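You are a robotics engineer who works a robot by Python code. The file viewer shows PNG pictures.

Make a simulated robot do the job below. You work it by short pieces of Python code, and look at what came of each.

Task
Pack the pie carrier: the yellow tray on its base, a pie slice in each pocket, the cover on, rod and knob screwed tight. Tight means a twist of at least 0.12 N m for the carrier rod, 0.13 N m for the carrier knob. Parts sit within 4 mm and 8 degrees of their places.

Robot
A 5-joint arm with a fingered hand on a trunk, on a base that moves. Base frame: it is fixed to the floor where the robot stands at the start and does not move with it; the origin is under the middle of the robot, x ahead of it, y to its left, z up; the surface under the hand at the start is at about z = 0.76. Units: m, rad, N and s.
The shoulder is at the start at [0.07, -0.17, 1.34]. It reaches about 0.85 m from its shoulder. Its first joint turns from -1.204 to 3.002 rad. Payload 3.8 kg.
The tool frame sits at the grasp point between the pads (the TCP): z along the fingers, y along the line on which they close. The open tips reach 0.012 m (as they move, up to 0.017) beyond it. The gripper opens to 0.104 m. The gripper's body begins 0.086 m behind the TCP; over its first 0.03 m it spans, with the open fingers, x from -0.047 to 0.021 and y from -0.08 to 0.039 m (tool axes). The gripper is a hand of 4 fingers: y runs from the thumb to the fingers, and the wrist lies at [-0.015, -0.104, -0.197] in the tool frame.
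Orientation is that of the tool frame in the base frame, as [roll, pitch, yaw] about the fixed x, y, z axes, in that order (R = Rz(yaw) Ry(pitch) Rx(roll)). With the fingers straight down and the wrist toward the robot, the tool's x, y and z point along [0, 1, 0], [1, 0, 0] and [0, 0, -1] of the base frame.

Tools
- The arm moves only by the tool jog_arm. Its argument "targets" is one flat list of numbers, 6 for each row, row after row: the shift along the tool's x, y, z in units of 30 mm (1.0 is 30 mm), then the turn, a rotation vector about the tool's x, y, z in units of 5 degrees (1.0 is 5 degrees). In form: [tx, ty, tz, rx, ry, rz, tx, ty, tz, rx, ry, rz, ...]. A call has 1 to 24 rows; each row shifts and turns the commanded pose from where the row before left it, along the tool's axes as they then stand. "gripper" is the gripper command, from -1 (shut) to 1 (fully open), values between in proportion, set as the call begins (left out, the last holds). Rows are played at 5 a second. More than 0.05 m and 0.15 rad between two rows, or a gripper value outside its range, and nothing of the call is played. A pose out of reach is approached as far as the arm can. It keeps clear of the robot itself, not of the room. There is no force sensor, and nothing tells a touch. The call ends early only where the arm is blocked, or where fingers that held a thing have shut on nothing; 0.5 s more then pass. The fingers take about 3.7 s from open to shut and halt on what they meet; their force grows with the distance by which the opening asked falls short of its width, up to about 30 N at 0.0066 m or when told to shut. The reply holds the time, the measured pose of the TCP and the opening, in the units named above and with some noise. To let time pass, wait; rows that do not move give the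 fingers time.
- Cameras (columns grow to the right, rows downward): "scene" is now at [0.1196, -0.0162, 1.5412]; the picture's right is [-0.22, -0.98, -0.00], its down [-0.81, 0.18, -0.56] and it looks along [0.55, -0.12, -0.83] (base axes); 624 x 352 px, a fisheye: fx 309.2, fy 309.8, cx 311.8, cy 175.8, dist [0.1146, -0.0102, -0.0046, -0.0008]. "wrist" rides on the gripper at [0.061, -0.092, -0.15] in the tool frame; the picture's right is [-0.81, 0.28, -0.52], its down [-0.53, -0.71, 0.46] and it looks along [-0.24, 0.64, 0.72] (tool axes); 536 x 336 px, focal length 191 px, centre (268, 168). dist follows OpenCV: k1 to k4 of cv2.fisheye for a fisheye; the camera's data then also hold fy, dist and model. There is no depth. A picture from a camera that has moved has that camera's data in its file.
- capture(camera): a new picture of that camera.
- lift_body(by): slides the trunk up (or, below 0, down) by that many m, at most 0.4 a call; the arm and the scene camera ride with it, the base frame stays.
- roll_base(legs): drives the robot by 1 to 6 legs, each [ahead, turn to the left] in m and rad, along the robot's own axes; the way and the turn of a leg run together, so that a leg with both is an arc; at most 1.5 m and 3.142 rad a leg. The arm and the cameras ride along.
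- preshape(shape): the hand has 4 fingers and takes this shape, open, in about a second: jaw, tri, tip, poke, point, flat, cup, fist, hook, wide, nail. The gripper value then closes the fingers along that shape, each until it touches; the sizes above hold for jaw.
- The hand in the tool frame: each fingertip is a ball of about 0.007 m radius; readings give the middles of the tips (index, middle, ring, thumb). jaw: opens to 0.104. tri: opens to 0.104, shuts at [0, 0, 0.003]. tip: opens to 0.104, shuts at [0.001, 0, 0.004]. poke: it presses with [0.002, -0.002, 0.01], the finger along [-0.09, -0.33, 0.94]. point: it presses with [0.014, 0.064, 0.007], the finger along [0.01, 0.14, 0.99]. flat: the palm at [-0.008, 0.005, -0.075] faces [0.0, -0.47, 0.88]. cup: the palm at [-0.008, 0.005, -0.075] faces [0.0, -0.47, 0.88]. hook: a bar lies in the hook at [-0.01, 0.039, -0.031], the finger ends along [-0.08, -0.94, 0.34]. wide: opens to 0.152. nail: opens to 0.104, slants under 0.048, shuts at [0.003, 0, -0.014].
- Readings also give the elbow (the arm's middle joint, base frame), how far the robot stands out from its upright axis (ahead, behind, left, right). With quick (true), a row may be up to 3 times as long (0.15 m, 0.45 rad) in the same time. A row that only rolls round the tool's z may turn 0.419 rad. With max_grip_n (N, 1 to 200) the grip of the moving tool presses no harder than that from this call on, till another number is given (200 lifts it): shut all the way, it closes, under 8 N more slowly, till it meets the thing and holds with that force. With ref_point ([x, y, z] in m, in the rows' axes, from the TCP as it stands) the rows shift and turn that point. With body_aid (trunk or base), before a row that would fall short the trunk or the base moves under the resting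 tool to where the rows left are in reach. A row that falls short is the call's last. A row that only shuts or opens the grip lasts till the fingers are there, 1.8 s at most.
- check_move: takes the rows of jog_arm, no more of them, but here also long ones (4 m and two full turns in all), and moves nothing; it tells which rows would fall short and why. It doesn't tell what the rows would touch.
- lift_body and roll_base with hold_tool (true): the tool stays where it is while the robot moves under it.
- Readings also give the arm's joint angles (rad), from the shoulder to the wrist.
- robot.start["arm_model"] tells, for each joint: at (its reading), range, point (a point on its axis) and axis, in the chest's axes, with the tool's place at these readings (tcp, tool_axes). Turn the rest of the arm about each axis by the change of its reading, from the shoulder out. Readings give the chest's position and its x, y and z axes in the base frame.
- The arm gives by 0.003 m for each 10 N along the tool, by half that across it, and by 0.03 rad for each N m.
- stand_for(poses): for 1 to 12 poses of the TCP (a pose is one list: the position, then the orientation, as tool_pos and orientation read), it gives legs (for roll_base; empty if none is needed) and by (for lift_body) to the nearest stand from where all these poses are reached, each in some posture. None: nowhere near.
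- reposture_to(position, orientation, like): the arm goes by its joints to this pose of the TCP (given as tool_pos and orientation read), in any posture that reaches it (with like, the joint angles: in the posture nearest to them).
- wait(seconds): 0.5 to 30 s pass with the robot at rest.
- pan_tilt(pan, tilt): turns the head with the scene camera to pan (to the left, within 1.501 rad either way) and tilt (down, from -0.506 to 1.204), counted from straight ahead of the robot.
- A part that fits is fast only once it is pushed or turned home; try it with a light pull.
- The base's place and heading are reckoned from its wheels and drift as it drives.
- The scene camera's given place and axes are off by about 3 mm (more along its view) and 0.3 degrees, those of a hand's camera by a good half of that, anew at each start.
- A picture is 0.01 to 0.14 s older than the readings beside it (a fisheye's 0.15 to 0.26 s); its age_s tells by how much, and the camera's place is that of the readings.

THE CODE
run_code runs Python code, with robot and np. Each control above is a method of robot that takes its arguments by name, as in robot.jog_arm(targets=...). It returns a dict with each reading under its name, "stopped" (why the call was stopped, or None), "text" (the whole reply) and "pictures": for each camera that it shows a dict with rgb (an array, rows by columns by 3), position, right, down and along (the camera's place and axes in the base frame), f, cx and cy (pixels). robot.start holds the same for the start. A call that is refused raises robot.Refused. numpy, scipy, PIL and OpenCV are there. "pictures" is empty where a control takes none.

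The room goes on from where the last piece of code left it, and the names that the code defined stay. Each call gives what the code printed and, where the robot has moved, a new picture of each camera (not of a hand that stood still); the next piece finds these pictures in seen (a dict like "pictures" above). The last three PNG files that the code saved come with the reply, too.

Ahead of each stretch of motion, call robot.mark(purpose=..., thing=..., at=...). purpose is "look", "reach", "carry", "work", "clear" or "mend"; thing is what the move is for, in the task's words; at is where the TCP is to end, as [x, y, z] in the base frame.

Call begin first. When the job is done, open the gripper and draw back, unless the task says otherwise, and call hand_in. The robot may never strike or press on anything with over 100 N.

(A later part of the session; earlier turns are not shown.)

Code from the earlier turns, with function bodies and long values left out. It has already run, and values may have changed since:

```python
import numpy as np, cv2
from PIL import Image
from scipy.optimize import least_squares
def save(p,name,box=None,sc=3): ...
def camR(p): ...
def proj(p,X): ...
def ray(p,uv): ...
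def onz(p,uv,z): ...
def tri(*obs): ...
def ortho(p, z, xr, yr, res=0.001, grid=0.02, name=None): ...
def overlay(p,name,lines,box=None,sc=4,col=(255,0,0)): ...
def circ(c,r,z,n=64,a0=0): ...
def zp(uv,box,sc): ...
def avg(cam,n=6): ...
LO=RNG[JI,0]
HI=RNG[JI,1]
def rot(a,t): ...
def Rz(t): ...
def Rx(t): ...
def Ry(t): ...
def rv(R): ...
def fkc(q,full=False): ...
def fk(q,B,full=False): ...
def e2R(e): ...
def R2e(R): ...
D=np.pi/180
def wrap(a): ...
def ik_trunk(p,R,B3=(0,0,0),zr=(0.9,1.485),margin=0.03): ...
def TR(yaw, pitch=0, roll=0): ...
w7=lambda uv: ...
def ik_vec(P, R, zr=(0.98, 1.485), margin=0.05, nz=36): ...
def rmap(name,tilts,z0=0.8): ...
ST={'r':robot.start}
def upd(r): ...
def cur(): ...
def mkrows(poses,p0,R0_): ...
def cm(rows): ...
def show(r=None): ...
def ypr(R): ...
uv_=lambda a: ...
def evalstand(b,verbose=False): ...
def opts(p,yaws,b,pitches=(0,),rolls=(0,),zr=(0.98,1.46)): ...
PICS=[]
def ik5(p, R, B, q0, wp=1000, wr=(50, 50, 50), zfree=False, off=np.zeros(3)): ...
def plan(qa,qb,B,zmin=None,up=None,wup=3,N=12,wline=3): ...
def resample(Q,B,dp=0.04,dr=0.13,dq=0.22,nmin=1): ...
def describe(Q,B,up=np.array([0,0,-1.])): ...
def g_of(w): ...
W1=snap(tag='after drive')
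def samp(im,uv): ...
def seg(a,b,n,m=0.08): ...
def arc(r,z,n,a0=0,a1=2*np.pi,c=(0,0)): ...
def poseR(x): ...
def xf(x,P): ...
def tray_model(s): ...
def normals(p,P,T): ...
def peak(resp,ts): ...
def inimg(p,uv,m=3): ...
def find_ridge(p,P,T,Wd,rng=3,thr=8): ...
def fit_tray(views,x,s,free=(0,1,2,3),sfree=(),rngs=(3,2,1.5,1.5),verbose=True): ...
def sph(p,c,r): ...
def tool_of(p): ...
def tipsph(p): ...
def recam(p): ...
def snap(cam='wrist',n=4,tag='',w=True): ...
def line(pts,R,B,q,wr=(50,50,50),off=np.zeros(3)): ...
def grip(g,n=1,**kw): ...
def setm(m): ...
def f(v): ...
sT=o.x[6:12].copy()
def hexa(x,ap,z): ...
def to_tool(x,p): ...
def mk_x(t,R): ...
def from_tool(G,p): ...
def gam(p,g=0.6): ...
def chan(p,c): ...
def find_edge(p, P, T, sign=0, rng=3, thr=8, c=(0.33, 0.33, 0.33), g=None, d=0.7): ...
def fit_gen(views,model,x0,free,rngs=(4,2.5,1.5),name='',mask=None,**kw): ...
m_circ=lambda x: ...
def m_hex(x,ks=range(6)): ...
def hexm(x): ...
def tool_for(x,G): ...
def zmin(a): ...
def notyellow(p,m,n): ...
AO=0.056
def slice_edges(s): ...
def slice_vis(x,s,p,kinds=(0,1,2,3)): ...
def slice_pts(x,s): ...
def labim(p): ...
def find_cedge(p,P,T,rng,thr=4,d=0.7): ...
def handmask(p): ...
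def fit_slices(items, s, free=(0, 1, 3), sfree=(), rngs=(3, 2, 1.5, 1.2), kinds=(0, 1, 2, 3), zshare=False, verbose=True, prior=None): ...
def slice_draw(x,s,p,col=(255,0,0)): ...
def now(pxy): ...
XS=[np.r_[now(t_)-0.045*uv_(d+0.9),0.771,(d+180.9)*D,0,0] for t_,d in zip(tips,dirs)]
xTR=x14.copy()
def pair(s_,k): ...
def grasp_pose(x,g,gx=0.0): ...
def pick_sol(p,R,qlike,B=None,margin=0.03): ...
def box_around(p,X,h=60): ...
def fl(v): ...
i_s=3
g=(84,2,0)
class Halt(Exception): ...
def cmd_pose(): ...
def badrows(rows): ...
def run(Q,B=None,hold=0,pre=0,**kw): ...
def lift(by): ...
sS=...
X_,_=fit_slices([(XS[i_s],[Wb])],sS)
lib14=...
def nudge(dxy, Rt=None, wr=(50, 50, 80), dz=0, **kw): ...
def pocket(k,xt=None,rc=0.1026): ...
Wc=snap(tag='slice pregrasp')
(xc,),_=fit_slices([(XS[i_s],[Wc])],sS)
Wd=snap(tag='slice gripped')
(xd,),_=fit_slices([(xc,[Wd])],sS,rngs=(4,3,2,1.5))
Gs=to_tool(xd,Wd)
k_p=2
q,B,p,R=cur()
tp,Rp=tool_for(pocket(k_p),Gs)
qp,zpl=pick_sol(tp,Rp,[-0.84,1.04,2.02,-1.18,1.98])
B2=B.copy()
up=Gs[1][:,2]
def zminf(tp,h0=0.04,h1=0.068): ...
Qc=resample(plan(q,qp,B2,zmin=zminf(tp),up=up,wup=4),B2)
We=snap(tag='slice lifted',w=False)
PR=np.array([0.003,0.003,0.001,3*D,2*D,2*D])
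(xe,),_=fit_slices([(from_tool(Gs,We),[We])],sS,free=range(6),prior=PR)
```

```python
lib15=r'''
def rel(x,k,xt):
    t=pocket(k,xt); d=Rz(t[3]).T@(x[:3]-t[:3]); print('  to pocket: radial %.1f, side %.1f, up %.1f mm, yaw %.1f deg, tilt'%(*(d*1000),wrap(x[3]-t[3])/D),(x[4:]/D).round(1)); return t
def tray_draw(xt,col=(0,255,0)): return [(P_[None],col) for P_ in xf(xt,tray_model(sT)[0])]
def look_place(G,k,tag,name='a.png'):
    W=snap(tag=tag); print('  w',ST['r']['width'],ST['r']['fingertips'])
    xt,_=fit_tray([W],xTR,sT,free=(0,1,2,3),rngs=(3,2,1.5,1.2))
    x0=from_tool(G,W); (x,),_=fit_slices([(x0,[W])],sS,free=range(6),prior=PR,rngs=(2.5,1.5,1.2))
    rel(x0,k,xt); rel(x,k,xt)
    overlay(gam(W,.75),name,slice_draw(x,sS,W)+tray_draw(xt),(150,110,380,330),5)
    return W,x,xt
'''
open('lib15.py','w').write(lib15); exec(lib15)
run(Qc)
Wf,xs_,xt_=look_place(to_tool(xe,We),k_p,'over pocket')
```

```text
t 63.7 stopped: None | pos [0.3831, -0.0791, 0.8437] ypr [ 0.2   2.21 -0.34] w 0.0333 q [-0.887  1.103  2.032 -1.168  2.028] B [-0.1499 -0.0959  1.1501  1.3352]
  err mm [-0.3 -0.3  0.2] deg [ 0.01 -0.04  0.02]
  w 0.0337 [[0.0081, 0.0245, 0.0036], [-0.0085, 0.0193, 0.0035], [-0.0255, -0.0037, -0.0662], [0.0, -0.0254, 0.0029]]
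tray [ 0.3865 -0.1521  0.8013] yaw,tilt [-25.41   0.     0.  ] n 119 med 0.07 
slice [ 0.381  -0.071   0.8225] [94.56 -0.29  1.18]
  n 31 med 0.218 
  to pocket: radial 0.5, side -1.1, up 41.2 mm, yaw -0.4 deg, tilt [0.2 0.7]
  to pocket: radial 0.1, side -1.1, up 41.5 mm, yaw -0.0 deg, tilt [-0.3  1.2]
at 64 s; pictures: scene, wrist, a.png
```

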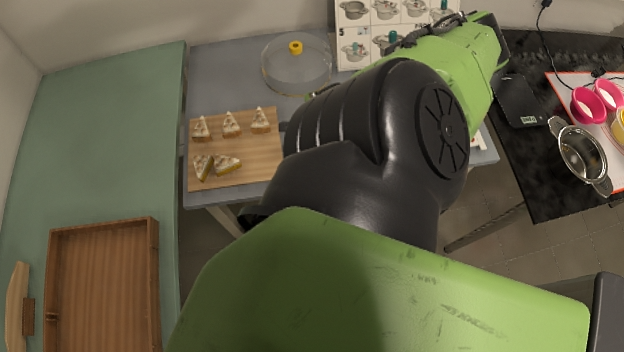

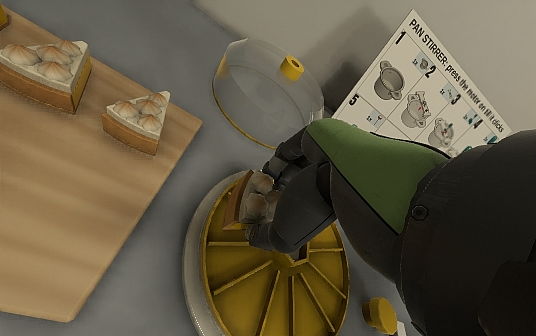

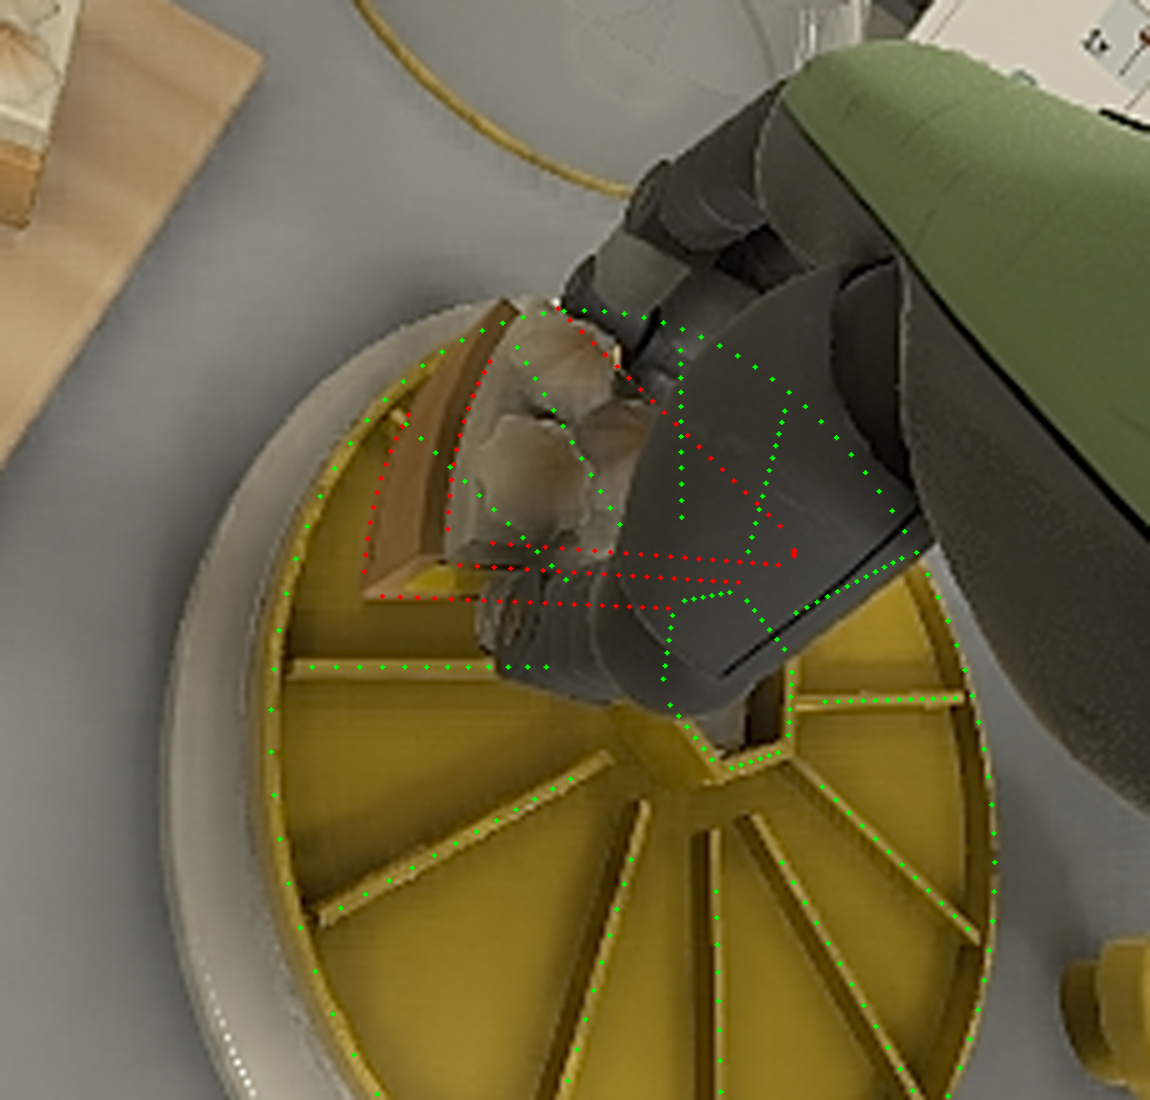

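```python
Gs=to_tool(xs_,Wf)
lift(-0.031)
Wf,xs_,xt_=look_place(Gs,k_p,'over pocket low')
```

```text
t 65.2 stopped: None | pos [0.3832, -0.0785, 0.8122] ypr [ 0.25  2.21 -0.34] w 0.0337 q [-0.885  1.101  2.033 -1.168  2.025] B [-0.1497 -0.0953  1.1501  1.3049]
  w 0.0337 [[0.0081, 0.0245, 0.0036], [-0.0085, 0.0193, 0.0035], [-0.0255, -0.0037, -0.0662], [0.0, -0.0254, 0.0029]]
tray [ 0.3872 -0.1518  0.801 ] yaw,tilt [-25.4   0.    0. ] n 102 med 0.094 
slice [ 0.3807 -0.0699  0.7911] [93.87 -0.03  1.47]
  n 32 med 0.127 
  to pocket: radial 0.7, side -0.7, up 10.2 mm, yaw -0.0 deg, tilt [-0.3  1.2]
  to pocket: radial 0.9, side -0.1, up 10.4 mm, yaw -0.7 deg, tilt [-0.   1.5]
at 66 s; pictures: scene, wrist, a.png
```

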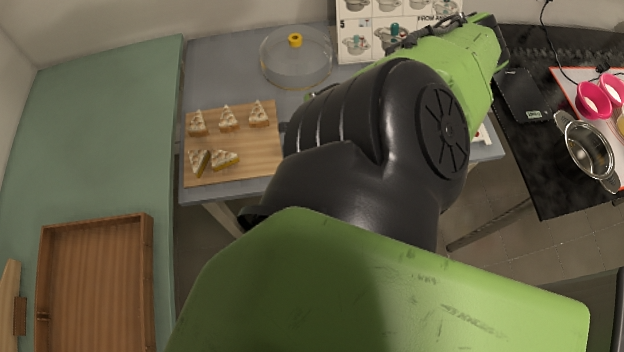

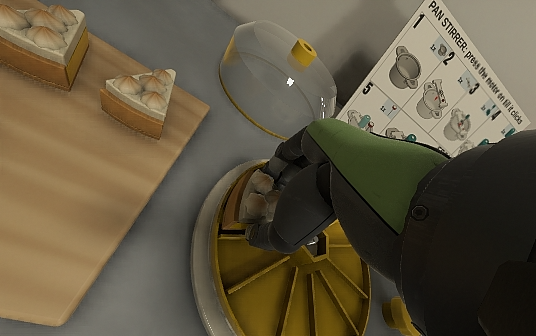

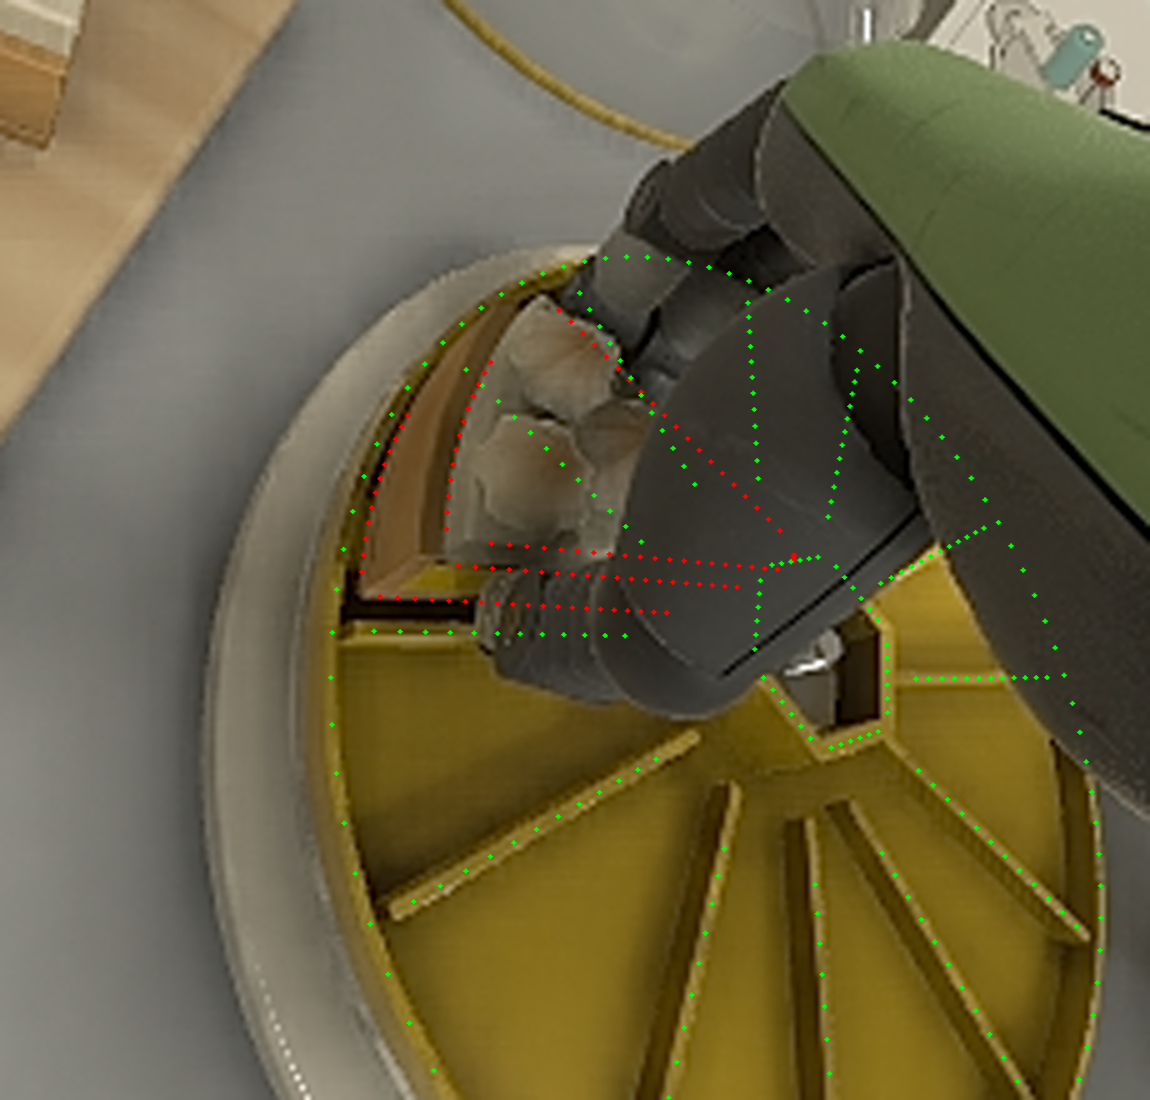

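```python
Gs=to_tool(xs_,Wf); t_=pocket(k_p,xt_); d=t_[:3]-xs_[:3]
nudge(d,dz=d[2]-0.0005,wz=1000,wr=(50,50,80))
Wf,xs_,xt_=look_place(Gs,k_p,'in pocket')
```

```text
nudge by [ -0.   -0.9 -10.9] rot err [-0.25  0.77 -0.06]
t 66.6 stopped: None | pos [0.3829, -0.0794, 0.802] ypr [ 0.14  1.52 -0.46] w 0.0337 q [-0.852  1.049  1.997 -1.143  1.967] B [-0.1494 -0.0954  1.1501  1.3049]
  err mm [0.2 0.7 1.1] deg [ 0.13 -0.12  0.02]
  w 0.0337 [[0.0081, 0.0245, 0.0036], [-0.0085, 0.0193, 0.0035], [-0.0255, -0.0037, -0.0662], [0.0, -0.0254, 0.0029]]
tray [ 0.3868 -0.1515  0.8019] yaw,tilt [-25.28   0.     0.  ] n 94 med 0.115 
slice [ 0.3793 -0.0698  0.7814] [97.03  1.94 -0.67]
  n 31 med 0.134 
  to pocket: radial -0.3, side 0.2, up -0.5 mm, yaw -0.9 deg, tilt [-0.1  2.2]
  to pocket: radial 0.8, side 0.8, up -0.2 mm, yaw 2.3 deg, tilt [ 1.9 -0.7]
at 67 s; pictures: scene, wrist, a.png
```

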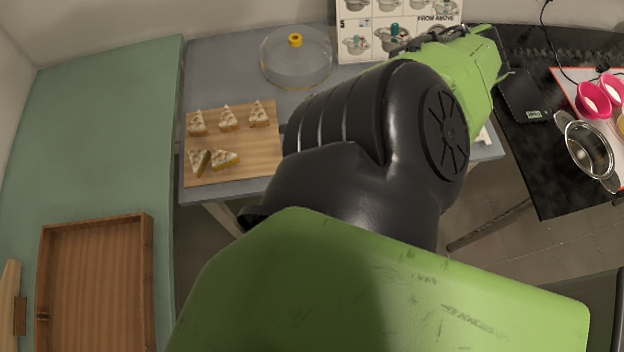

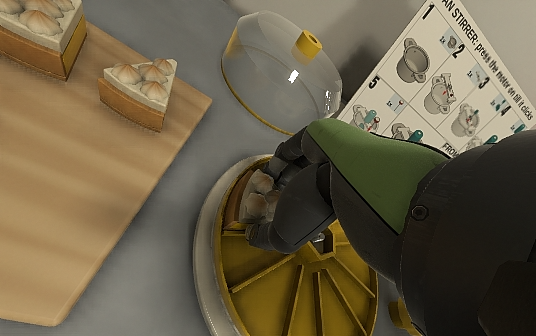

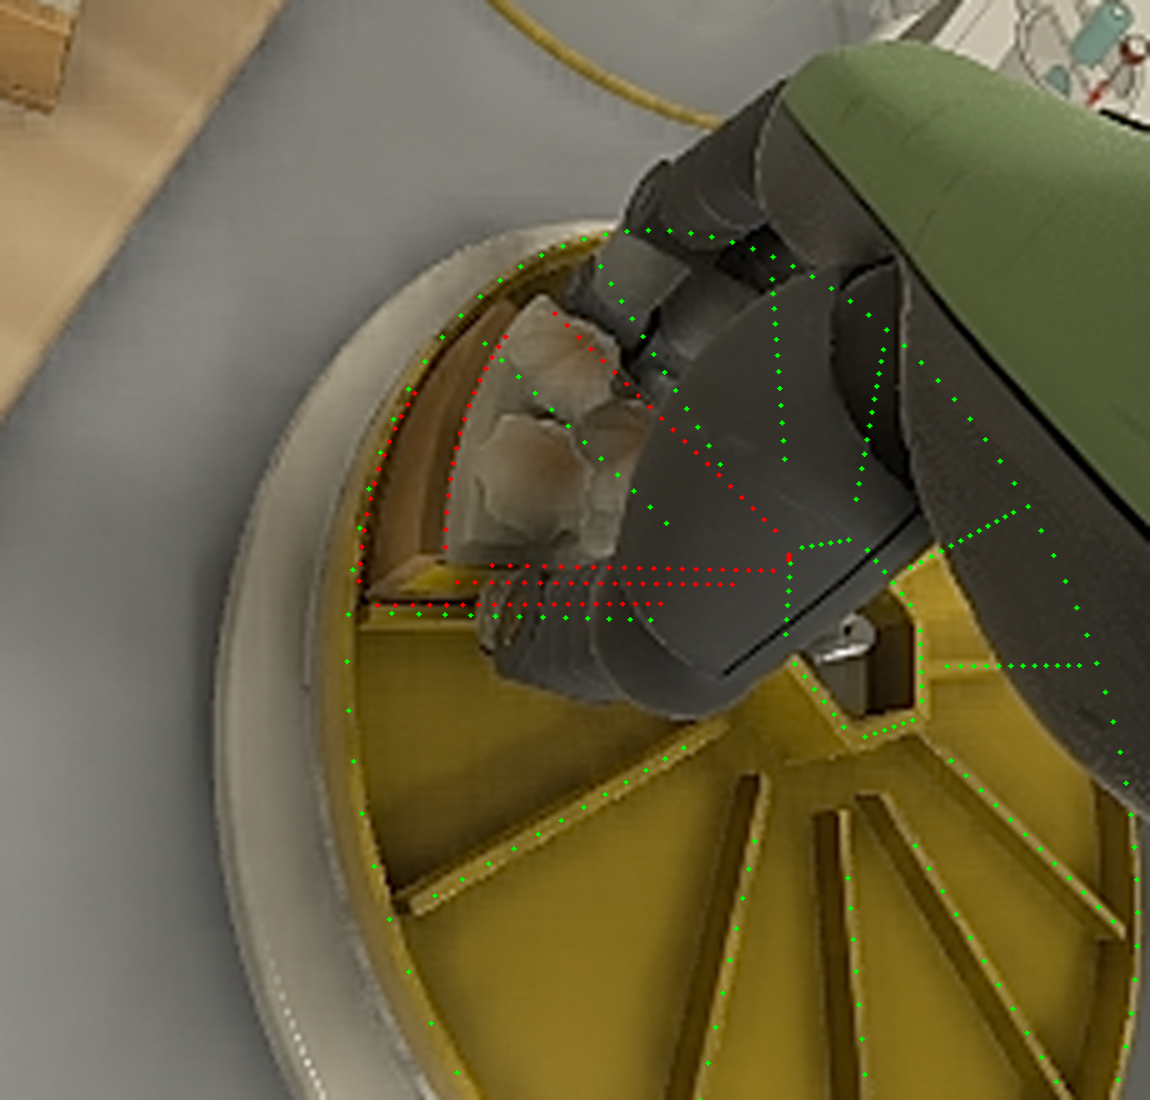

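```python
robot.mark(purpose='clear',thing='pie slice',at=fl(cur()[2]+[0,0,0.06]))
grip(g_of(0.052))
Wg=snap(tag='released',w=False)
X_,_=fit_slices([(XS[0],[PICS[-3]]),(XS[1]+[-0.003,0,0,0,0,0],[PICS[-3]])],sS); XS[1]=X_[1]
def options(i_s,k,gs):
    B=cur()[1]
    for g in gs:
        a=ik_trunk(*grasp_pose(XS[i_s],g,-0.008),B[:3]); b=ik_trunk(*grasp_pose(pocket(k),g,-0.009),B[:3])
        if a and b: print(g,[(q.round(2),round(z,3)) for q,z in a],'->',[(q.round(2),round(z,3)) for q,z in b])
options(0,5,[(y,p_,r_) for y in(-84,-88) for p_ in(-4,-6,-8) for r_ in(-8,-4,0,4)])
save(gam(Wg,.75),'a.png',(190,140,340,280),6)
```

```text
t 68.4 stopped: None | pos [0.3829, -0.0794, 0.8022] ypr [ 0.14  1.52 -0.46] w 0.0514 q [-0.852  1.051  1.997 -1.143  1.967] B [-0.1495 -0.0953  1.1501  1.3049]
  tips [[0.0081, 0.0323, 0.0047], [-0.0093, 0.0325, 0.0045], [-0.0256, -0.0077, -0.0562], [-0.0004, -0.0339, 0.0029]]
slice [0.4281 0.0697 0.77  ] [184.28   0.     0.  ]
slice [0.4193 0.1544 0.77  ] [190.58   0.     0.  ]
  n 149 med 0.317 
(-84, -6, 4) [(array([ 0.3 ,  0.44,  0.95, -1.63,  2.36]), 1.383)] -> [(array([-0.65,  0.69,  1.02, -0.11,  1.49]), 1.479)]
(-84, -8, -8) [(array([ 0.68,  0.44,  0.15, -1.29,  2.14]), 1.415)] -> [(array([-1.07,  1.07,  1.63, -0.61,  1.86]), 1.371)]
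(-84, -8, -4) [(array([ 0.57,  0.42,  0.31, -1.31,  2.22]), 1.428)] -> [(array([-0.97,  0.96,  1.5 , -0.49,  1.76]), 1.397)]
(-84, -8, 0) [(array([ 0.45,  0.42,  0.54, -1.38,  2.29]), 1.429)] -> [(array([-0.9 ,  0.88,  1.39, -0.36,  1.71]), 1.416)]
(-84, -8, 4) [(array([ 0.34,  0.42,  0.79, -1.48,  2.37]), 1.414)] -> [(array([-0.86,  0.84,  1.29, -0.24,  1.7 ]), 1.429)]
(-88, -8, -4) [(array([ 0.65,  0.43,  0.18, -1.27,  2.26]), 1.424)] -> [(array([-1.04,  1.03,  1.58, -0.56,  1.92]), 1.379)]
(-88, -8, 0) [(array([ 0.52,  0.41,  0.4 , -1.33,  2.34]), 1.432)] -> [(array([-0.93,  0.91,  1.44, -0.42,  1.81]), 1.408)]
(-88, -8, 4) [(array([ 0.39,  0.41,  0.67, -1.44,  2.42]), 1.422)] -> [(array([-0.85,  0.84,  1.31, -0.29,  1.76]), 1.429)]
at 68 s; pictures: scene, wrist, a.png
```

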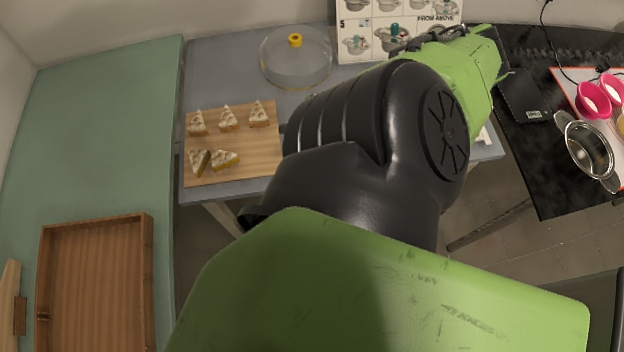

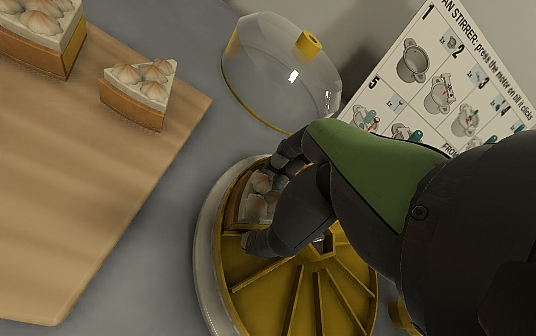

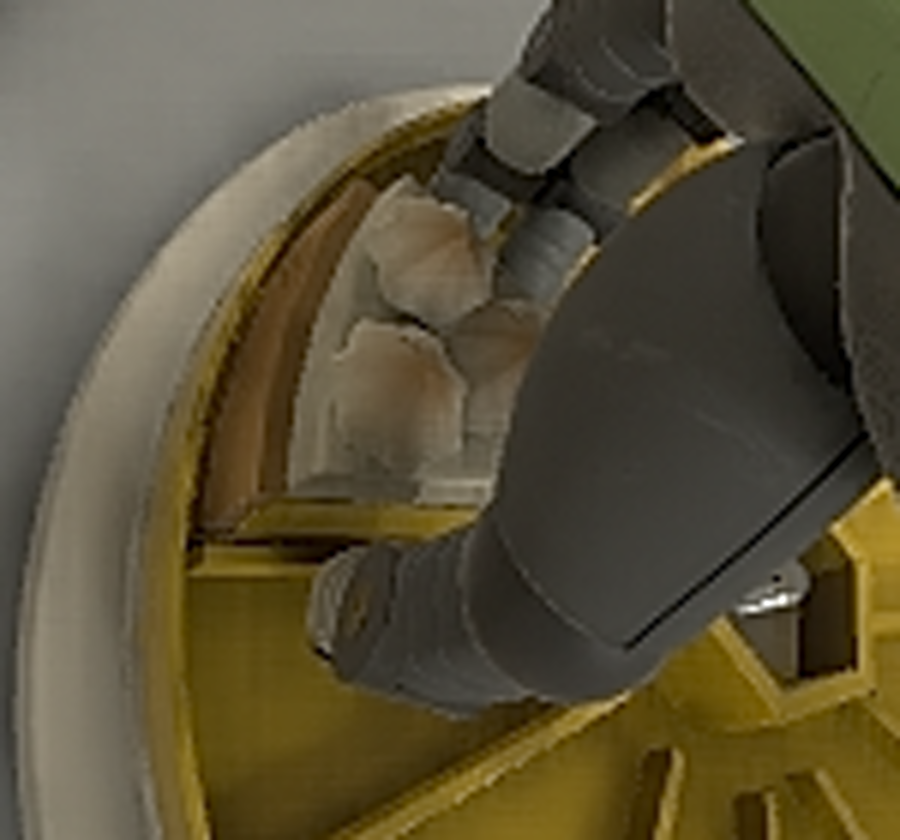

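```python
i_s=0;k_p=5;g=(-83,-6,1)
tp,Rp=grasp_pose(XS[i_s],g,-0.008); qg,zg=pick_sol(tp,Rp,[0.3,0.44,0.95,-1.63,2.36]); print(qg,zg)
q,B,p,R=cur(); B2=B.copy(); B2[3]=zg+0.04
Q=resample(plan(q,qg,B2,zmin=zminf(tp,0.04,0.06)),B2); describe(Q[::2],B2)
for z in(1.43,1.45,1.47):
    tq,Rq=grasp_pose(pocket(5),g,-0.009); qq_=ik5(tq,Rq,np.r_[B[:3],z],np.array([-0.8,0.8,1.3,-0.3,1.6])); print(z,qq_,ypr(fk(qq_,B)[1]),ypr(Rq))
```

```text
[ 0.3553  0.4339  0.8079 -1.5656  2.3043] 1.398092612857004
[-0.81  1.02  1.97 -1.16  1.98] tcp [ 0.389 -0.076  0.933] ypr [-3.  2.  1.] tilt 2 wrist [ 0.28 -0.09  1.13] elbow [ 0.25 -0.32  1.29]
[-0.64  0.88  1.87 -1.21  2.02] tcp [ 0.41  -0.056  0.919] ypr [-16.   2.   7.] tilt 7 wrist [ 0.29 -0.06  1.11] elbow [ 0.23 -0.3   1.25]
[-0.45  0.76  1.73 -1.29  2.06] tcp [ 0.429 -0.032  0.901] ypr [-29.   1.  11.] tilt 11 wrist [ 0.31 -0.03  1.09] elbow [ 0.21 -0.27  1.2 ]
[-0.25  0.65  1.56 -1.37  2.12] tcp [ 0.443 -0.004  0.881] ypr [-42.  -3.  13.] tilt 13 wrist [0.33 0.02 1.07] elbow [ 0.21 -0.22  1.17]
[-0.03  0.56  1.34 -1.46  2.18] tcp [0.45  0.027 0.862] ypr [-56.  -6.  11.] tilt 12 wrist [0.36 0.07 1.06] elbow [ 0.21 -0.16  1.15]
[ 0.19  0.48  1.07 -1.54  2.24] tcp [0.446 0.055 0.844] ypr [-70.  -7.   6.] tilt 9 wrist [0.39 0.12 1.05] elbow [ 0.21 -0.09  1.15]
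[ 0.36  0.43  0.81 -1.57  2.3 ] tcp [0.435 0.069 0.832] ypr [-79.  -6.   1.] tilt 6 wrist [0.4  0.15 1.04] elbow [ 0.22 -0.04  1.16]
1.43 [-0.8462  0.8349  1.3142 -0.3021  1.6407] [11.4663 -7.5438  0.8419] [11.5089 -6.      1.    ]
1.45 [-0.7667  0.7703  1.215  -0.2558  1.5557] [11.5337 -6.8588  0.9876] [11.5089 -6.      1.    ]
1.47 [-0.6865  0.7135  1.1044 -0.2033  1.478 ] [11.5337 -6.3123  1.0203] [11.5089 -6.      1.    ]
at 68 s; pictures: none, as the robot has not moved
```

```python
lib16=r'''
def look_pick(i_s,g,name='a.png'):
    W=snap(tag='hover slice %d'%i_s)
    (x,),_=fit_slices([(XS[i_s],[W])],sS,rngs=(3,2,1.5,1.2)); print('  was',XS[i_s][:2],XS[i_s][3]/D)
    overlay(gam(W,.75),name,slice_draw(x,sS,W),box_around(W,x+[0,0,0.02,0,0,0],60),8)
    print('  to go',grasp_pose(x,g,-0.008)[0]-cur()[2]); return W,x
'''
open('lib16.py','w').write(lib16); exec(lib16)
lift(B2[3]-B[3])
Wh=snap(tag='after slice 1',w=False)
xt_,_=fit_tray([Wh],xTR,sT,free=(0,1,2,3)); (x_,),_=fit_slices([(pocket(2,xt_),[Wh])],sS,kinds=(0,1,3),rngs=(2,1.5,1.2)); rel(x_,2,xt_)
overlay(gam(Wh,.75),'b.png',slice_draw(x_,sS,Wh),box_around(Wh,x_,45),9)
robot.mark(purpose='reach',thing='pie slice',at=fl(tp))
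run(Q,gripper=g_of(0.056))
Wb,xh=look_pick(i_s,g)
```

```text
t 70.5 stopped: None | pos [0.3823, -0.079, 0.9329] ypr [ 0.08  1.47 -0.4 ] w 0.0518 q [-0.845  1.042  1.991 -1.141  1.958] B [-0.1494 -0.096   1.1501  1.4381]
tray [ 0.3855 -0.1513  0.8002] yaw,tilt [-25.39   0.     0.  ] n 150 med 0.111 
slice [ 0.3788 -0.0709  0.7799] [92.19  0.    0.  ]
  n 47 med 0.339 
  to pocket: radial -0.6, side 0.2, up 0.0 mm, yaw -2.4 deg, tilt [0. 0.]
t 73.5 stopped: None | pos [0.4355, 0.0697, 0.8312] ypr [-79.24  -5.93   1.04] w 0.0549 q [ 0.353  0.433  0.812 -1.567  2.304] B [-0.1498 -0.0962  1.1501  1.4381]
  err mm [ 0.7  1.3 -1. ] deg [-0.05 -0.04  0.07]
slice [0.425  0.0676 0.77  ] [184.1   0.    0. ]
  n 59 med 0.214 
  was [0.4265 0.0687] 183.69466377789968
  to go [-0.0015 -0.0004 -0.0393]
at 74 s; pictures: scene, wrist, b.png, a.png
```

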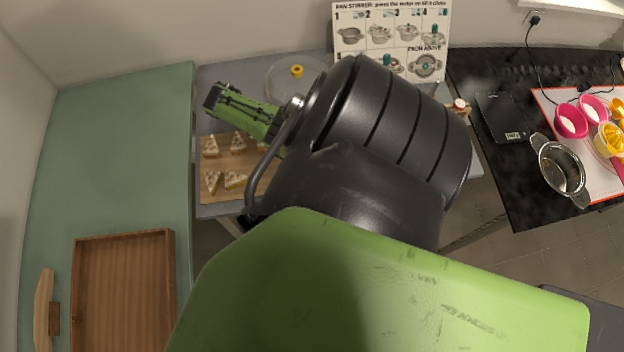

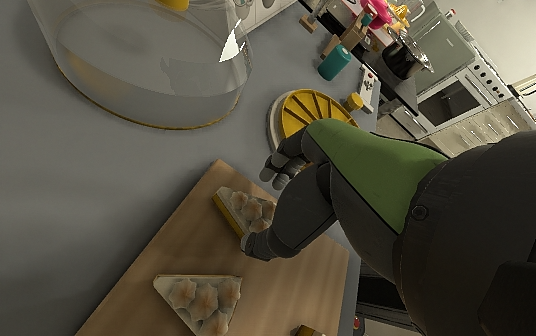

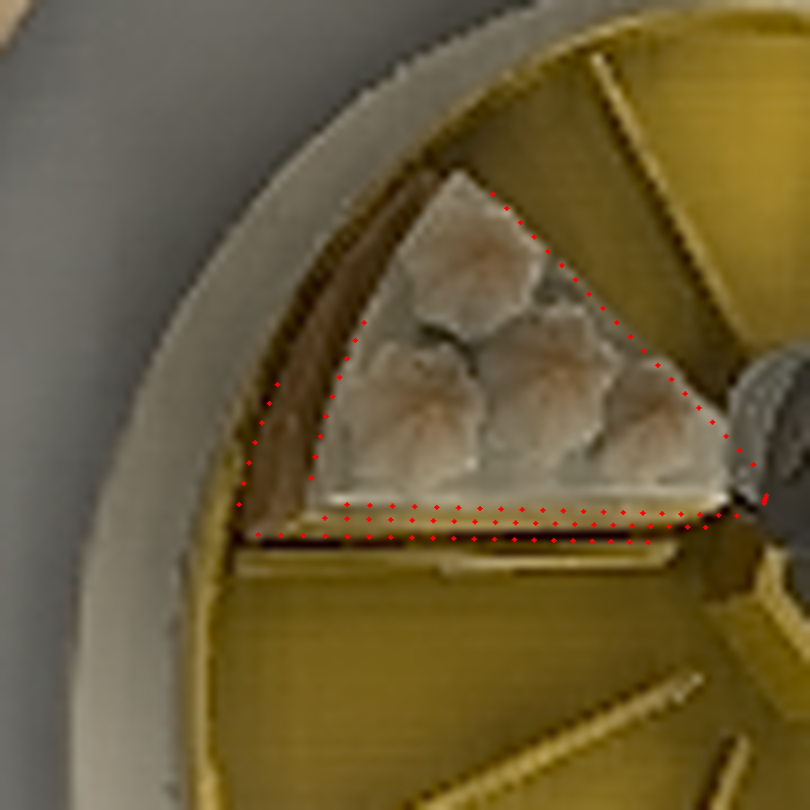

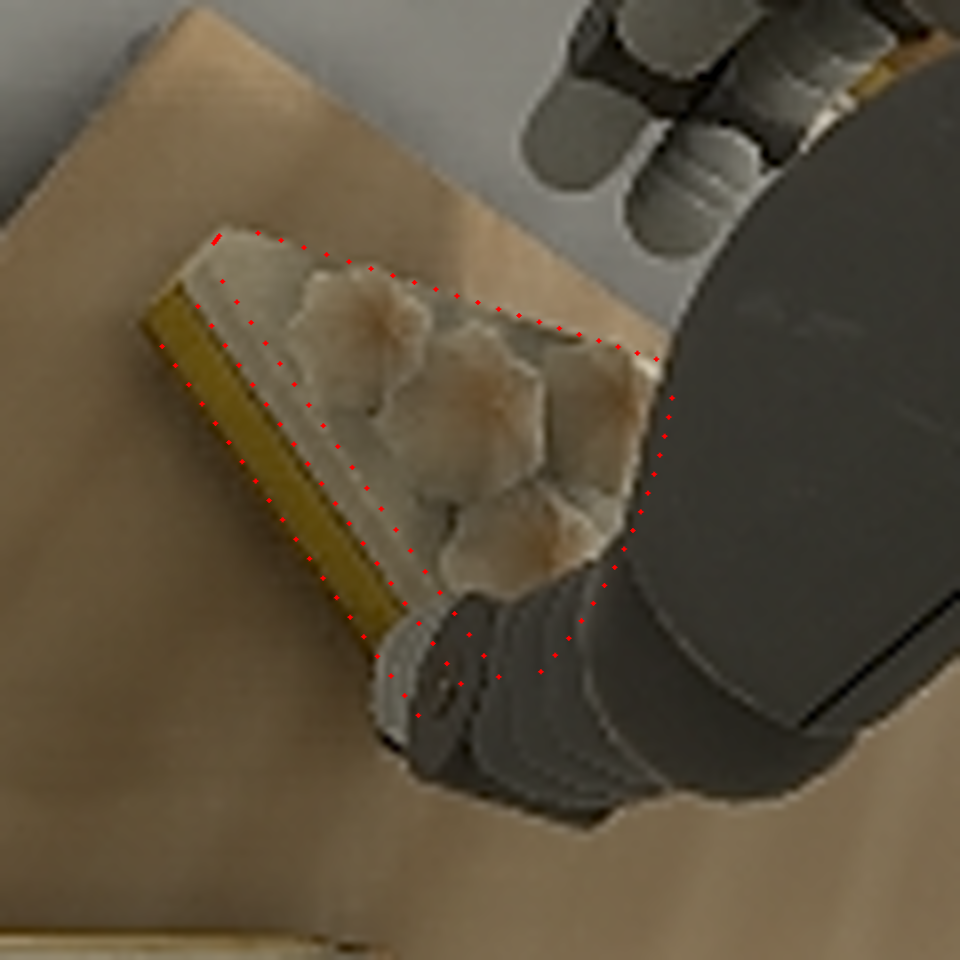

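```python
save(gam(Wg,.75),'a.png',(0,0,190,140),7)
save(gam(Wb,.6),'b.png',(145,265,255,336),11)
save(gam(Wc,.7),'c.png',(300,235,400,320),11)
print([(i,p_['tag']) for i,p_ in enumerate(PICS) if p_['cam']=='wrist'])
```

```text
[(0, 'start'), (1, 'after drive'), (3, 'tray hover'), (5, 'tray hover2'), (6, 'tray hover2b'), (7, 'tray gripped'), (8, 'tray lifted'), (10, 'tray hover3'), (11, 'tray down'), (12, 'tray grip2'), (13, 'tray lifted'), (14, 'tray over base'), (15, 'tray over base2'), (16, 'tray on base'), (17, 'above tray'), (19, 'slice hover'), (20, 'slice hover low'), (21, 'above tray again'), (22, 'slice hover'), (23, 'slice hover low'), (24, 'slice pregrasp'), (25, 'slice gripped'), (26, 'slice lifted'), (27, 'over pocket'), (28, 'over pocket low'), (29, 'in pocket'), (30, 'released'), (31, 'after slice 1'), (32, 'hover slice 0')]
at 74 s; pictures: a.png, b.png, c.png
```

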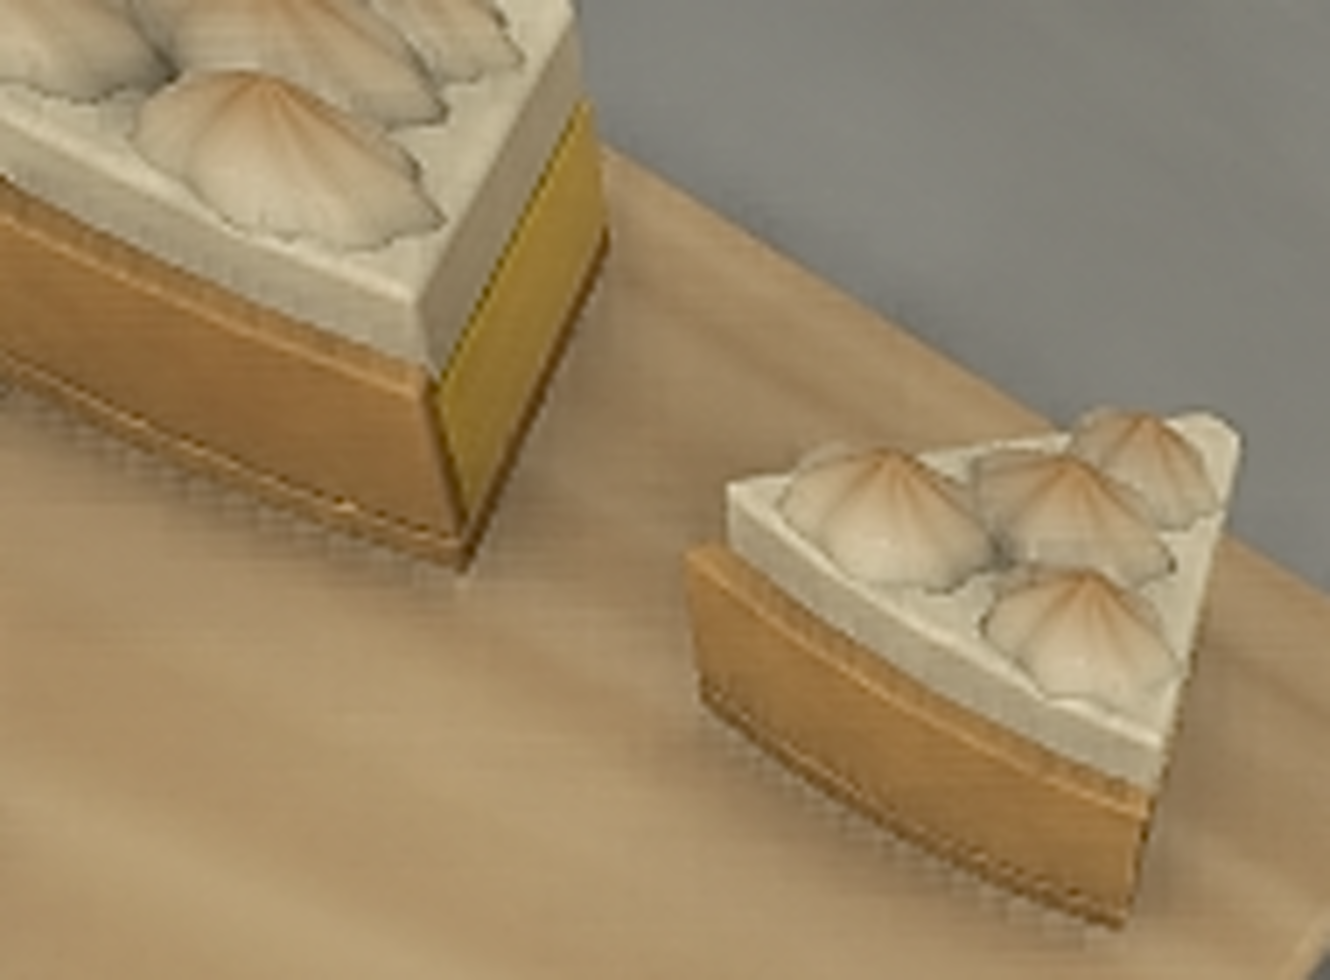

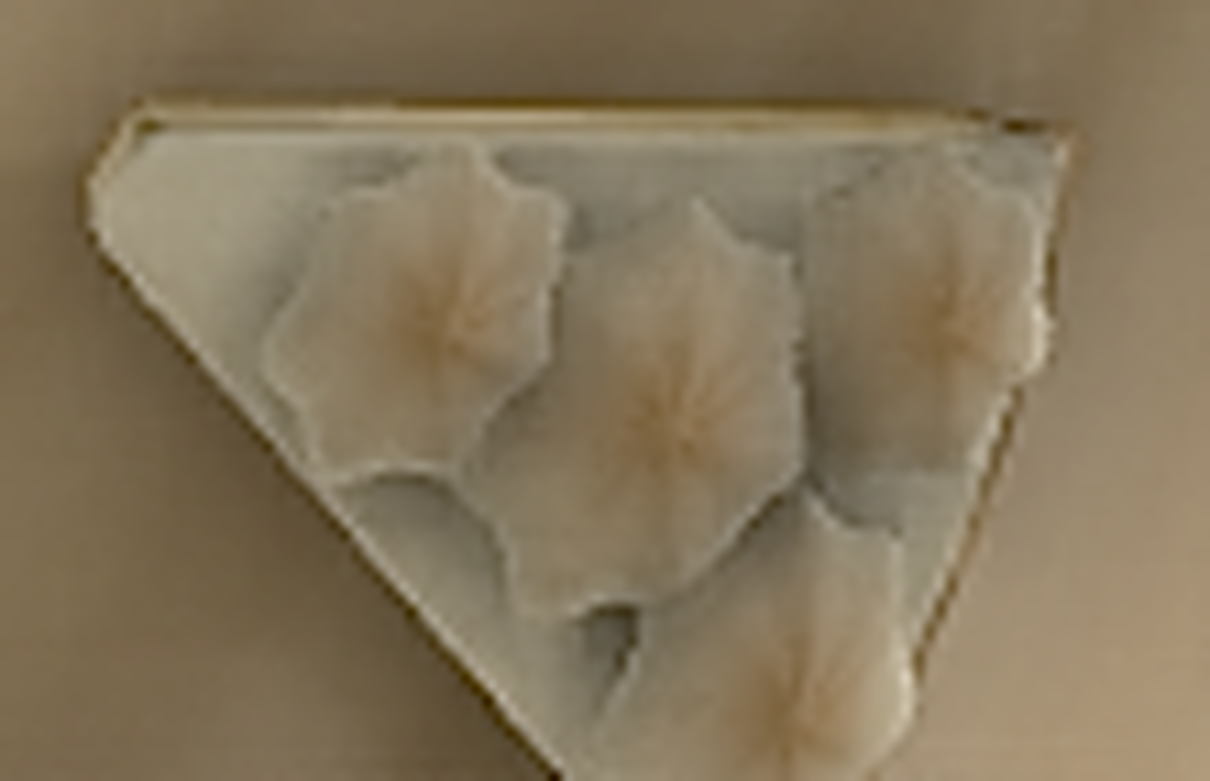

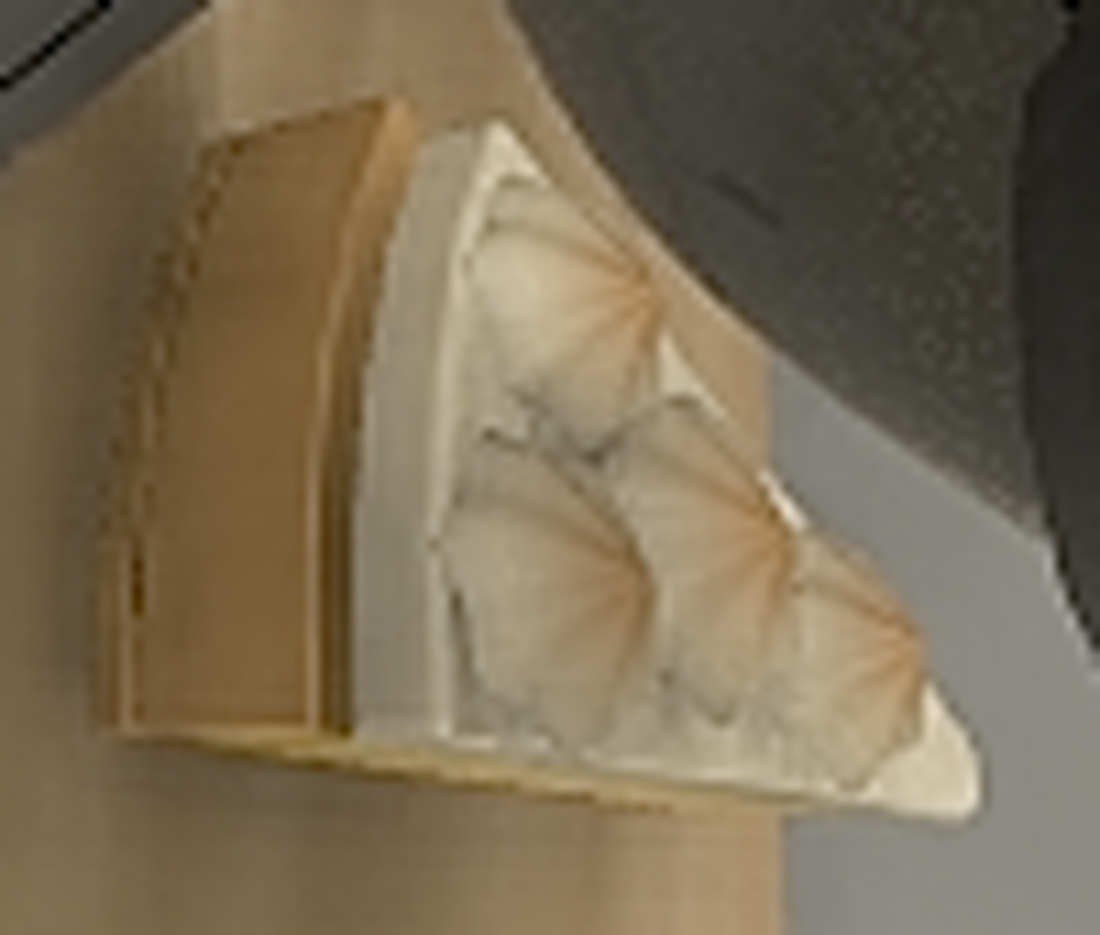

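```python
def kp(s):
    al,r1,Rc_,Rm,h1,h2,hc,ins,hb,d1,d2,d3,d3y,dz1,dz2=s; K={}
    for sg,n_ in((1,'+'),(-1,'-')):
        d=np.array([np.cos(al),sg*np.sin(al),0]); n=np.array([-np.sin(al),sg*np.cos(al),0]); a=r1/np.cos(al); u=np.array([0,0,1.])
        K['cb'+n_]=Rc_*d; K['ct'+n_]=Rc_*d+hc*u; K['mt'+n_]=Rm*d+h2*u-ins*n; K['mc'+n_]=Rm*d+hc*u-ins*n; K['tt'+n_]=(a+ins)*d+h2*u-ins*n
        K['ty'+n_]=a*d+h1*u; K['tyb'+n_]=a*d+hb*u; K['tb'+n_]=a*d; K['by'+n_]=Rm*d+h1*u; K['byb'+n_]=Rm*d+hb*u; K['d3'+n_]=np.array([d3,sg*d3y,dz2])
    K['d1']=np.array([d1,0,dz1]);K['d2']=np.array([d2,0,dz2])
    return {k:v-[AO,0,0] for k,v in K.items()}
O=[(Wg,XS[0],(0,0),7,{'cb-':(702,697),'ct-':(686,555),'mt-':(729,484),'mc-':(728,542),'cb+':(1123,930),'ct+':(1147,815),'mc+':(1151,792),'mt+':(1165,745),'tt-':(1200,412),'tt+':(1243,430),'d3-':(886,450),'d3+':(1085,570),'d2':(1063,457),'d1':(1143,412)}),
(Wg,XS[1],(0,0),7,{'cb+':(466,572),'ct+':(417,392),'mt+':(416,297),'by+':(440,388),'byb+':(467,515),'ty+':(588,100),'tyb+':(607,225),'tb+':(611,243),'d3+':(255,75)}),
(Wc,XS[0],(300,235),11,{'cb-':(200,150),'ct-':(390,97),'mt-':(498,120),'cb+':(100,735),'ct+':(313,735),'mc+':(355,738),'mt+':(440,738),'tt-':(980,745),'tt+':(972,820),'d3-':(657,290),'d3+':(648,590),'d2':(792,540),'d1':(922,650)}),
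(Wb,XS[1],(145,265),11,{'tt+':(142,130),'tt-':(88,222),'mt+':(1068,138),'d1':(445,328),'d2':(678,420),'d3+':(948,322),'d3-':(797,705)})]
def f(v):
    K=kp(v[:15]); o=[]
    for j,(p_,x_,b_,sc,pts) in enumerate(O):
        x=np.r_[v[15+4*j:19+4*j],0,0]; o.append([(x[2]-0.7697)/0.001*0.3])
        for k,uv in pts.items(): o.append(proj(p_,xf(x,K[k]))-zp(uv,b_,sc))
    return np.concatenate(o)
v0=np.r_[20*D,0.011,0.083,0.079,0.024,0.033,0.025,0.0005,0.003,0.03,0.047,0.065,0.012,0.04,0.042,np.concatenate([o_[1][:4] for o_ in O])]
o=least_squares(f,v0,x_scale=0.001,loss='soft_l1',f_scale=0.4); print(o.x[:15],o.x[0]/D,np.median(abs(o.fun)),abs(o.fun).max()); print(o.x[15:].reshape(-1,4)); sK=o.x[:15].copy()
```

```text
[0.3489 0.0082 0.0806 0.076  0.0217 0.0334 0.0246 0.0001 0.0038 0.0317 0.0488 0.065  0.0115 0.0451 0.0458] 19.992108346042993 0.26273899263565426 1.881065361396935
[[0.4297 0.07   0.7717 3.2239]
 [0.423  0.1566 0.7691 3.3151]
 [0.429  0.0682 0.7708 3.2178]
 [0.4203 0.1525 0.7678 3.3247]]
at 74 s; pictures: none, as the robot has not moved
```

```python
lib17=r'''
def slice_edges(s):
    al,r1,Rc_,Rm,h1,h2,hc,ins,hb=s; E=[]; up=np.array([0,0,1.]); o=np.array([-AO,0,0])
    def add(PT_,ns,kind): E.append((PT_[0]+o,PT_[1],[np.broadcast_to(n,PT_[0].shape) for n in ns],kind))
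    nx=np.array([-1.,0,0])
    for sg in(1,-1):
        d=np.array([np.cos(al),sg*np.sin(al),0]); n=np.array([-np.sin(al),sg*np.cos(al),0]); a=r1/np.cos(al)
        add(seg(a*d+h2*up-ins*n,Rm*d+h2*up-ins*n,24,0.05),[up,-n],0)
        add(seg(a*d+h1*up,Rm*d+h1*up,20,0.05),[n],1)
        add(seg(a*d+hb*up,Rm*d+hb*up,20,0.05),[n],2)
        add(seg(a*d+0.008*up,a*d+h1*up,6,0.1),[n,-nx],4); add(seg(a*d+0.008*up,a*d+h1*up,6,0.1),[-n,nx],4)
        add(seg(Rc_*d+0.008*up,Rc_*d+hc*up,6,0.1),[-n,d],4)
    w=r1*np.tan(al)
    add(seg([r1+ins,-w,h2],[r1+ins,w,h2],4,0.35),[up,-nx],0); add(seg([r1,-w,h1],[r1,w,h1],4,0.3),[nx],1); add(seg([r1,-w,hb],[r1,w,hb],4,0.3),[nx],2)
    A=arc(Rm-ins,h2,16,-al*.9,al*.9); nr=np.c_[A[1][:,1],-A[1][:,0],np.zeros(16)]
    add(A,[up,-nr-0.3*up],0); add(arc(Rc_,0,16,-al*.9,al*.9),[nr],2); add(arc(Rm,hc,16,-al*.9,al*.9),[nr+0.1*up],3)
    return E
GX=-0.005
'''
open('lib17.py','w').write(lib17); exec(lib17)
lib16=lib16.replace('-0.008','GX'); exec(lib16)
sS=sK[:9].copy()
for i in (2,4,5): XS[i][:3]=xf(XS[i],np.array([-0.0025 if i!=2 else 0,0,0]))
XS[0]=np.array([0.4285,0.069,0.77,3.218,0,0]); XS[1]=np.array([0.421,0.1545,0.77,3.32,0,0]); x3=np.array([0.3162,0.0725,0.77,198*D,0,0])
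its=[(XS[0],[W1]),(XS[4],[W1]),(XS[5],[W1]),(XS[2],[W1]),(XS[0],[PICS[22]]),(x3,[PICS[22]]),(XS[4],[PICS[22]]),(XS[0],[PICS[23]]),(x3,[PICS[23]]),(XS[0],[PICS[24]]),(XS[0]+[.002,.001,0,0,0,0],[Wg]),(XS[0],[PICS[27]]),(XS[0],[Wh]),(XS[1],[Wh]),(XS[0]-[0,0.001,0,0,0,0],[Wb]),(XS[1]-[0,0.002,0,0,0,0],[Wb])]
X_=[fit_slices([it],sS,rngs=(2.5,1.5),verbose=False)[0][0] for it in its]
X_,s2=fit_slices([(x,it[1]) for x,it in zip(X_,its)],sS,sfree=range(1,9),rngs=(1.2,1.2))
ims=[overlay(gam(it[1][0],.7),None,slice_draw(x,s2,it[1][0]),box_around(it[1][0],xf(x,np.array([-0.008,0,0.02])),48),4) for x,it in zip(X_,its)]
Image.fromarray(np.vstack([np.hstack(ims[i:i+4]) for i in range(0,16,4)])).save('a.png')
```

```text
slice [0.4289 0.069  0.77  ] [183.85   0.     0.  ]
slice [0.3065 0.1664 0.77  ] [96.  0.  0.]
slice [0.3096 0.227  0.77  ] [361.38   0.     0.  ]
slice [0.4112 0.2382 0.77  ] [181.03   0.     0.  ]
slice [0.4275 0.0687 0.77  ] [183.45   0.     0.  ]
slice [0.314  0.0717 0.77  ] [198.29   0.     0.  ]
slice [0.3038 0.1668 0.77  ] [97.31  0.    0.  ]
slice [0.4283 0.0695 0.77  ] [184.43   0.     0.  ]
slice [0.3151 0.0725 0.77  ] [198.57   0.     0.  ]
slice [0.4285 0.0688 0.77  ] [184.27   0.     0.  ]
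slice [0.4296 0.0702 0.77  ] [184.24   0.     0.  ]
slice [0.429  0.0694 0.77  ] [184.17   0.     0.  ]
slice [0.4269 0.0692 0.77  ] [183.63   0.     0.  ]
slice [0.418  0.1531 0.77  ] [190.3   0.    0. ]
slice [0.428  0.0684 0.77  ] [183.92   0.     0.  ]
slice [ 178.6685 -329.291     0.77  ] [39081.36     0.       0.  ]
  n 863 med 0.165 [ 0.3489  0.0078  0.079   0.0747  0.0238  0.0343  0.0257 -0.0004  0.0049]
at 74 s; pictures: a.png
```

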